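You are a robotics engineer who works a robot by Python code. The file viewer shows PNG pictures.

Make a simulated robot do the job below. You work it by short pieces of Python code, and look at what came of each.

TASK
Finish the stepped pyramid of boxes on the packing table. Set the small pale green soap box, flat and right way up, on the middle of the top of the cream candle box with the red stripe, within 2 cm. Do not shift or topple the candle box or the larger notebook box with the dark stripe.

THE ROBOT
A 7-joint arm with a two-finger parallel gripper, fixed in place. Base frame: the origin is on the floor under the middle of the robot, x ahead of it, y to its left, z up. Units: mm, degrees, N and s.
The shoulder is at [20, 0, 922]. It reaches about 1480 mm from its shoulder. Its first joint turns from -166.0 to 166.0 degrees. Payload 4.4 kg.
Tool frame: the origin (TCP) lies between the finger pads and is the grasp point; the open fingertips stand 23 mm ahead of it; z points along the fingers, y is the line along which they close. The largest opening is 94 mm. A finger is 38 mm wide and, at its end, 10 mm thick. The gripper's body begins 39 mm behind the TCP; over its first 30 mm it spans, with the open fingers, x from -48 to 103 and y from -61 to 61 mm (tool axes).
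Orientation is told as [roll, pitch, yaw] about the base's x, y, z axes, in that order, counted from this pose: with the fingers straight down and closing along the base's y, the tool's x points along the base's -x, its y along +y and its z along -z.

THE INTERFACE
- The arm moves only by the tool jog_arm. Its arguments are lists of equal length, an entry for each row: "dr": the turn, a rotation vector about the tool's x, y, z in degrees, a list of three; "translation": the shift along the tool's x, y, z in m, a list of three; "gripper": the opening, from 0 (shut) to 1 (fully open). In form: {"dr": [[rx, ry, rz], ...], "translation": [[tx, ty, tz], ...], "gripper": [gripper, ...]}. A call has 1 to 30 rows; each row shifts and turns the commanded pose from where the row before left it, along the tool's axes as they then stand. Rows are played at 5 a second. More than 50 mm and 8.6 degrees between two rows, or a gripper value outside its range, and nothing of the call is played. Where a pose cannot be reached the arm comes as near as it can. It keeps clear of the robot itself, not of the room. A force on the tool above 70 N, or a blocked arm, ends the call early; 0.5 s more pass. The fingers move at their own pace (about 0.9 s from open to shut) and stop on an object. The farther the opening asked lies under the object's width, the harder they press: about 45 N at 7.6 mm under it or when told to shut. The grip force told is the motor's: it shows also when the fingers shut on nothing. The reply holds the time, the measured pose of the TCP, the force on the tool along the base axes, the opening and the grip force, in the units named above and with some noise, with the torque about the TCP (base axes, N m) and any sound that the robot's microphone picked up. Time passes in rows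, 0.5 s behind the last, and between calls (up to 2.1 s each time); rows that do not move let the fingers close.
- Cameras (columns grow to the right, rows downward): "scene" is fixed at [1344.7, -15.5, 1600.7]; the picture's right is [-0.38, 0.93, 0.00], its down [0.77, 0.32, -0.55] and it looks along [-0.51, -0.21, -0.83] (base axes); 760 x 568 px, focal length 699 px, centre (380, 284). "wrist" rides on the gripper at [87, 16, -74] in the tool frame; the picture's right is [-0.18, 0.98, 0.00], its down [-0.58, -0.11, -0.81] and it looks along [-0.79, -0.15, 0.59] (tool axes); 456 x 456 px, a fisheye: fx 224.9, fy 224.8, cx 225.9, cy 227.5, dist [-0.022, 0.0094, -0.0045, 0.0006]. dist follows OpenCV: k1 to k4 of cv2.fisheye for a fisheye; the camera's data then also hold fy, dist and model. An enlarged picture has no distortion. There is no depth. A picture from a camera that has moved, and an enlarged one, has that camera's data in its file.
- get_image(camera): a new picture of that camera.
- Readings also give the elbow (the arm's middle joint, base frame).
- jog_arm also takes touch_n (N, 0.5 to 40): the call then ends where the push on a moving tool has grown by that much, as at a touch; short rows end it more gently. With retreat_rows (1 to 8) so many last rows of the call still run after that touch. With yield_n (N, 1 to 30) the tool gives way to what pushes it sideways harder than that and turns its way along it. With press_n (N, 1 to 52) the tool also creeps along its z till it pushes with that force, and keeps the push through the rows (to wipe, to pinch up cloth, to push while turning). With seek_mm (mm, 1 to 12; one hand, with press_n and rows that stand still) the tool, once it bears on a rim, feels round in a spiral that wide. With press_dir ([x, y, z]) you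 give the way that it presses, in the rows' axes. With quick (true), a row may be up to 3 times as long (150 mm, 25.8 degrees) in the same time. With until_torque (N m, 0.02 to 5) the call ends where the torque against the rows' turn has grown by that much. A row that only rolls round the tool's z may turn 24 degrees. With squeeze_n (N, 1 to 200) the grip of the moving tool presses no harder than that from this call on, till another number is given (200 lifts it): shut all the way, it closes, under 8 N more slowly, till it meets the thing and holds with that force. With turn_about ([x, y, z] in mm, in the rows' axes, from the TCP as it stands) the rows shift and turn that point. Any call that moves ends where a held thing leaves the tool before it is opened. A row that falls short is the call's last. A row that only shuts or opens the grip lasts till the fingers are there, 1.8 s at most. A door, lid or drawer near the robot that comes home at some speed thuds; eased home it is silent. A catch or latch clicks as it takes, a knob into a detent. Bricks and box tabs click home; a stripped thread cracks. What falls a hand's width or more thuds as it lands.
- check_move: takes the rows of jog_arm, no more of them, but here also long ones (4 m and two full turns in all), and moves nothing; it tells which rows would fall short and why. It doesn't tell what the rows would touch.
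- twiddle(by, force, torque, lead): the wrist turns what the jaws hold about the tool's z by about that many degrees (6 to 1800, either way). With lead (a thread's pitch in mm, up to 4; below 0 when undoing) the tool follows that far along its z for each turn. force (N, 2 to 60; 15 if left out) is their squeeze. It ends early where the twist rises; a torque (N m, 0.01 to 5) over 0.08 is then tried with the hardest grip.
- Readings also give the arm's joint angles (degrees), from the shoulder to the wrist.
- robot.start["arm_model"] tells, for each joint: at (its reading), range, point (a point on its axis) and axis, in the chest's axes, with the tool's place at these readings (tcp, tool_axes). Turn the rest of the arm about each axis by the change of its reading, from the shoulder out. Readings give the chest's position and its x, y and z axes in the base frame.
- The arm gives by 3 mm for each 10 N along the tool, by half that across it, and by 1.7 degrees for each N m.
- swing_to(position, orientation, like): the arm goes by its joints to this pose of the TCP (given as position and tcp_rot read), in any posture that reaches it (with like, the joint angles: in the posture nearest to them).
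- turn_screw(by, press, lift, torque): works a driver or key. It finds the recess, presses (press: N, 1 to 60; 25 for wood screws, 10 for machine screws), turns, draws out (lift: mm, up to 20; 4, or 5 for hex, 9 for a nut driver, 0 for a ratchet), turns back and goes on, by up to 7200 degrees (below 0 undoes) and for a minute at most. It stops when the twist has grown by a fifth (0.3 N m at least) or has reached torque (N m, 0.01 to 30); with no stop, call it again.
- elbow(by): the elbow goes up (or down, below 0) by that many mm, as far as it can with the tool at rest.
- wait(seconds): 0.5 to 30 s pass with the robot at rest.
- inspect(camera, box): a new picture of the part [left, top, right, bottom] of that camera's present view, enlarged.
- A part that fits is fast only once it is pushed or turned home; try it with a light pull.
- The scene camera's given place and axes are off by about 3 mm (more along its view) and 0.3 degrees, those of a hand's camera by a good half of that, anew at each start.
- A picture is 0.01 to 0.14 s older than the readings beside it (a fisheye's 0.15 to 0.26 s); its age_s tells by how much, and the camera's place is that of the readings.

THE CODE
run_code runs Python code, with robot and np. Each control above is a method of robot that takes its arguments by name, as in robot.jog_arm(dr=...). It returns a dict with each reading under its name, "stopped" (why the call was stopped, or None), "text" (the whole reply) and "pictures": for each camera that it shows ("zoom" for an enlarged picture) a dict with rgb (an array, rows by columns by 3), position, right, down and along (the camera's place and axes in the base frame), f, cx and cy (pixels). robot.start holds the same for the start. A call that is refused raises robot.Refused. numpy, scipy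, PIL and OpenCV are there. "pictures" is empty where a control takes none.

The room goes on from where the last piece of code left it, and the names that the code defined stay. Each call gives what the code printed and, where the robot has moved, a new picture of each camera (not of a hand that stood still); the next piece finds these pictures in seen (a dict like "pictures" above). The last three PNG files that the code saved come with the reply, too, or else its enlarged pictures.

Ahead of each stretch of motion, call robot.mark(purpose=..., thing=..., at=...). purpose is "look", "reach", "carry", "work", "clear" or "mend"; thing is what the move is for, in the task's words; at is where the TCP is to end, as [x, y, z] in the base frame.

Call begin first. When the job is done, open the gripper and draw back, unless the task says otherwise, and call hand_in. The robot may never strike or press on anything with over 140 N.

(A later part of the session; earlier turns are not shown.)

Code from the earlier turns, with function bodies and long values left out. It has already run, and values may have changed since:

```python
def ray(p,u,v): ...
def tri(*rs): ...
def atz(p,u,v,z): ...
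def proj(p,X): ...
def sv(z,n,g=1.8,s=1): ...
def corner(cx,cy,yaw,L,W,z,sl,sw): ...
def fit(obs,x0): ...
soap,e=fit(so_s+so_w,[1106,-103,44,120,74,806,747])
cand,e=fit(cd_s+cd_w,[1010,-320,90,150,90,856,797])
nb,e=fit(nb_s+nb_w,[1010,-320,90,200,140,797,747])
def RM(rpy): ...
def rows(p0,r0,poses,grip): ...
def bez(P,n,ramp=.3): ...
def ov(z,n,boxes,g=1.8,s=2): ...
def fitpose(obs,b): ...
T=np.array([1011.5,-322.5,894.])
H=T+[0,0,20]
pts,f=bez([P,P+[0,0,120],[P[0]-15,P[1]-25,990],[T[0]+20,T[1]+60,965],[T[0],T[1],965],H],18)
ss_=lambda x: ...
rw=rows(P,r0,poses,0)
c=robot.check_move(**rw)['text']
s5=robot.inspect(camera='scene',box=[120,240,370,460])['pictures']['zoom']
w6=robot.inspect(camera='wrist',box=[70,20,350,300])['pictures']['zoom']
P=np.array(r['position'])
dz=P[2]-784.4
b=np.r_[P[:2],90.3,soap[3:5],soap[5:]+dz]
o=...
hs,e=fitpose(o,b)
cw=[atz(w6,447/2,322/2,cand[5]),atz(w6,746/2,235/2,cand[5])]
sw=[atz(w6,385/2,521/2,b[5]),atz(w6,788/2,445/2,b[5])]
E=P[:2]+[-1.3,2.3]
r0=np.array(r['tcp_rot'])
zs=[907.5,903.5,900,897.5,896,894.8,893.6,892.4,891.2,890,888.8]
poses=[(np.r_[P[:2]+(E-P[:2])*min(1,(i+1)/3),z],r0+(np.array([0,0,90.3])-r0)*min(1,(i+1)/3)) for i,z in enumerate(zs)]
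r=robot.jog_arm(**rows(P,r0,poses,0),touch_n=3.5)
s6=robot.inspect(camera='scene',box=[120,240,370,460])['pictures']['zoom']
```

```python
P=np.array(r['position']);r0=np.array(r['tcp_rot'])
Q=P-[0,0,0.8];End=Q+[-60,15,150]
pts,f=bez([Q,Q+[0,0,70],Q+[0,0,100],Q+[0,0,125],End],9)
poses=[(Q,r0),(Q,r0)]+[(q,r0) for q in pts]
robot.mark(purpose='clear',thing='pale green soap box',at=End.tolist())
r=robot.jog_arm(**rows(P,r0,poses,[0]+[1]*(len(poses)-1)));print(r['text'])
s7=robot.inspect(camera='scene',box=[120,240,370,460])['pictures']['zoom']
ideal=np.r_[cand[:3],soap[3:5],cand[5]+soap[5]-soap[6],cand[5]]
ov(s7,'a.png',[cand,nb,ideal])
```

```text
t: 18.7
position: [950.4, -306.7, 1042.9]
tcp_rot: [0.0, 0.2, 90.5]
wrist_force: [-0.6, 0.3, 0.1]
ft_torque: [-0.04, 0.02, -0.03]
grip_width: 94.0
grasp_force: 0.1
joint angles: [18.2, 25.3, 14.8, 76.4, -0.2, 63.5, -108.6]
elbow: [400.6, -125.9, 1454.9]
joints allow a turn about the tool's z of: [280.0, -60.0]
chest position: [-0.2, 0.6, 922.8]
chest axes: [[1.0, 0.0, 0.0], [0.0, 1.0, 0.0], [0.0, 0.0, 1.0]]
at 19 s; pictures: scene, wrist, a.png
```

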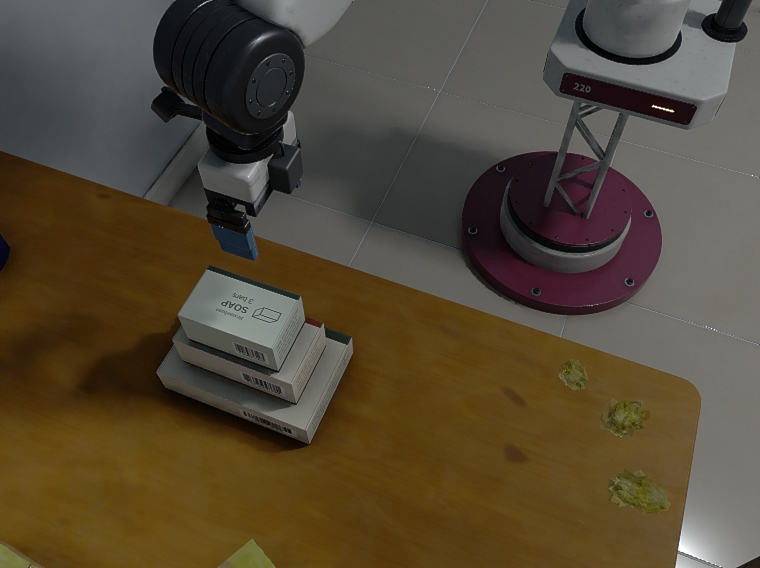

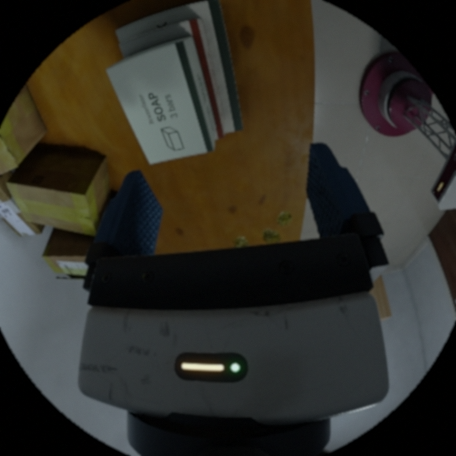

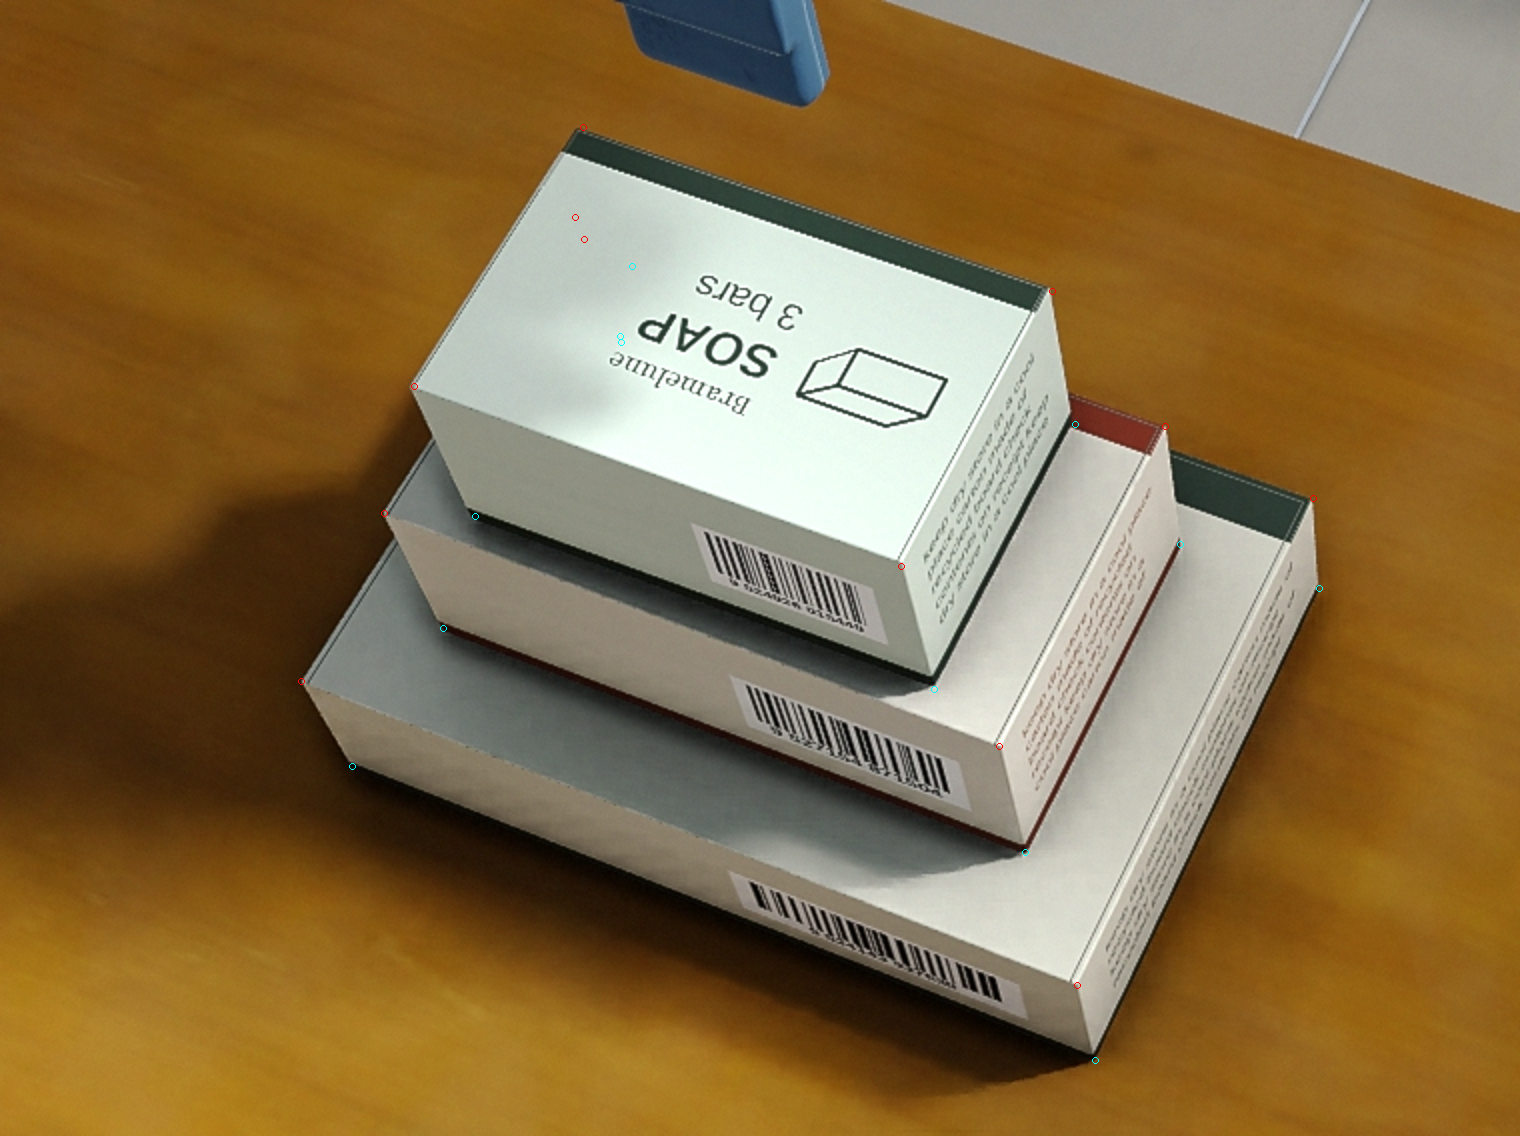

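Request:
hand_in()

```text
Handed in.
```

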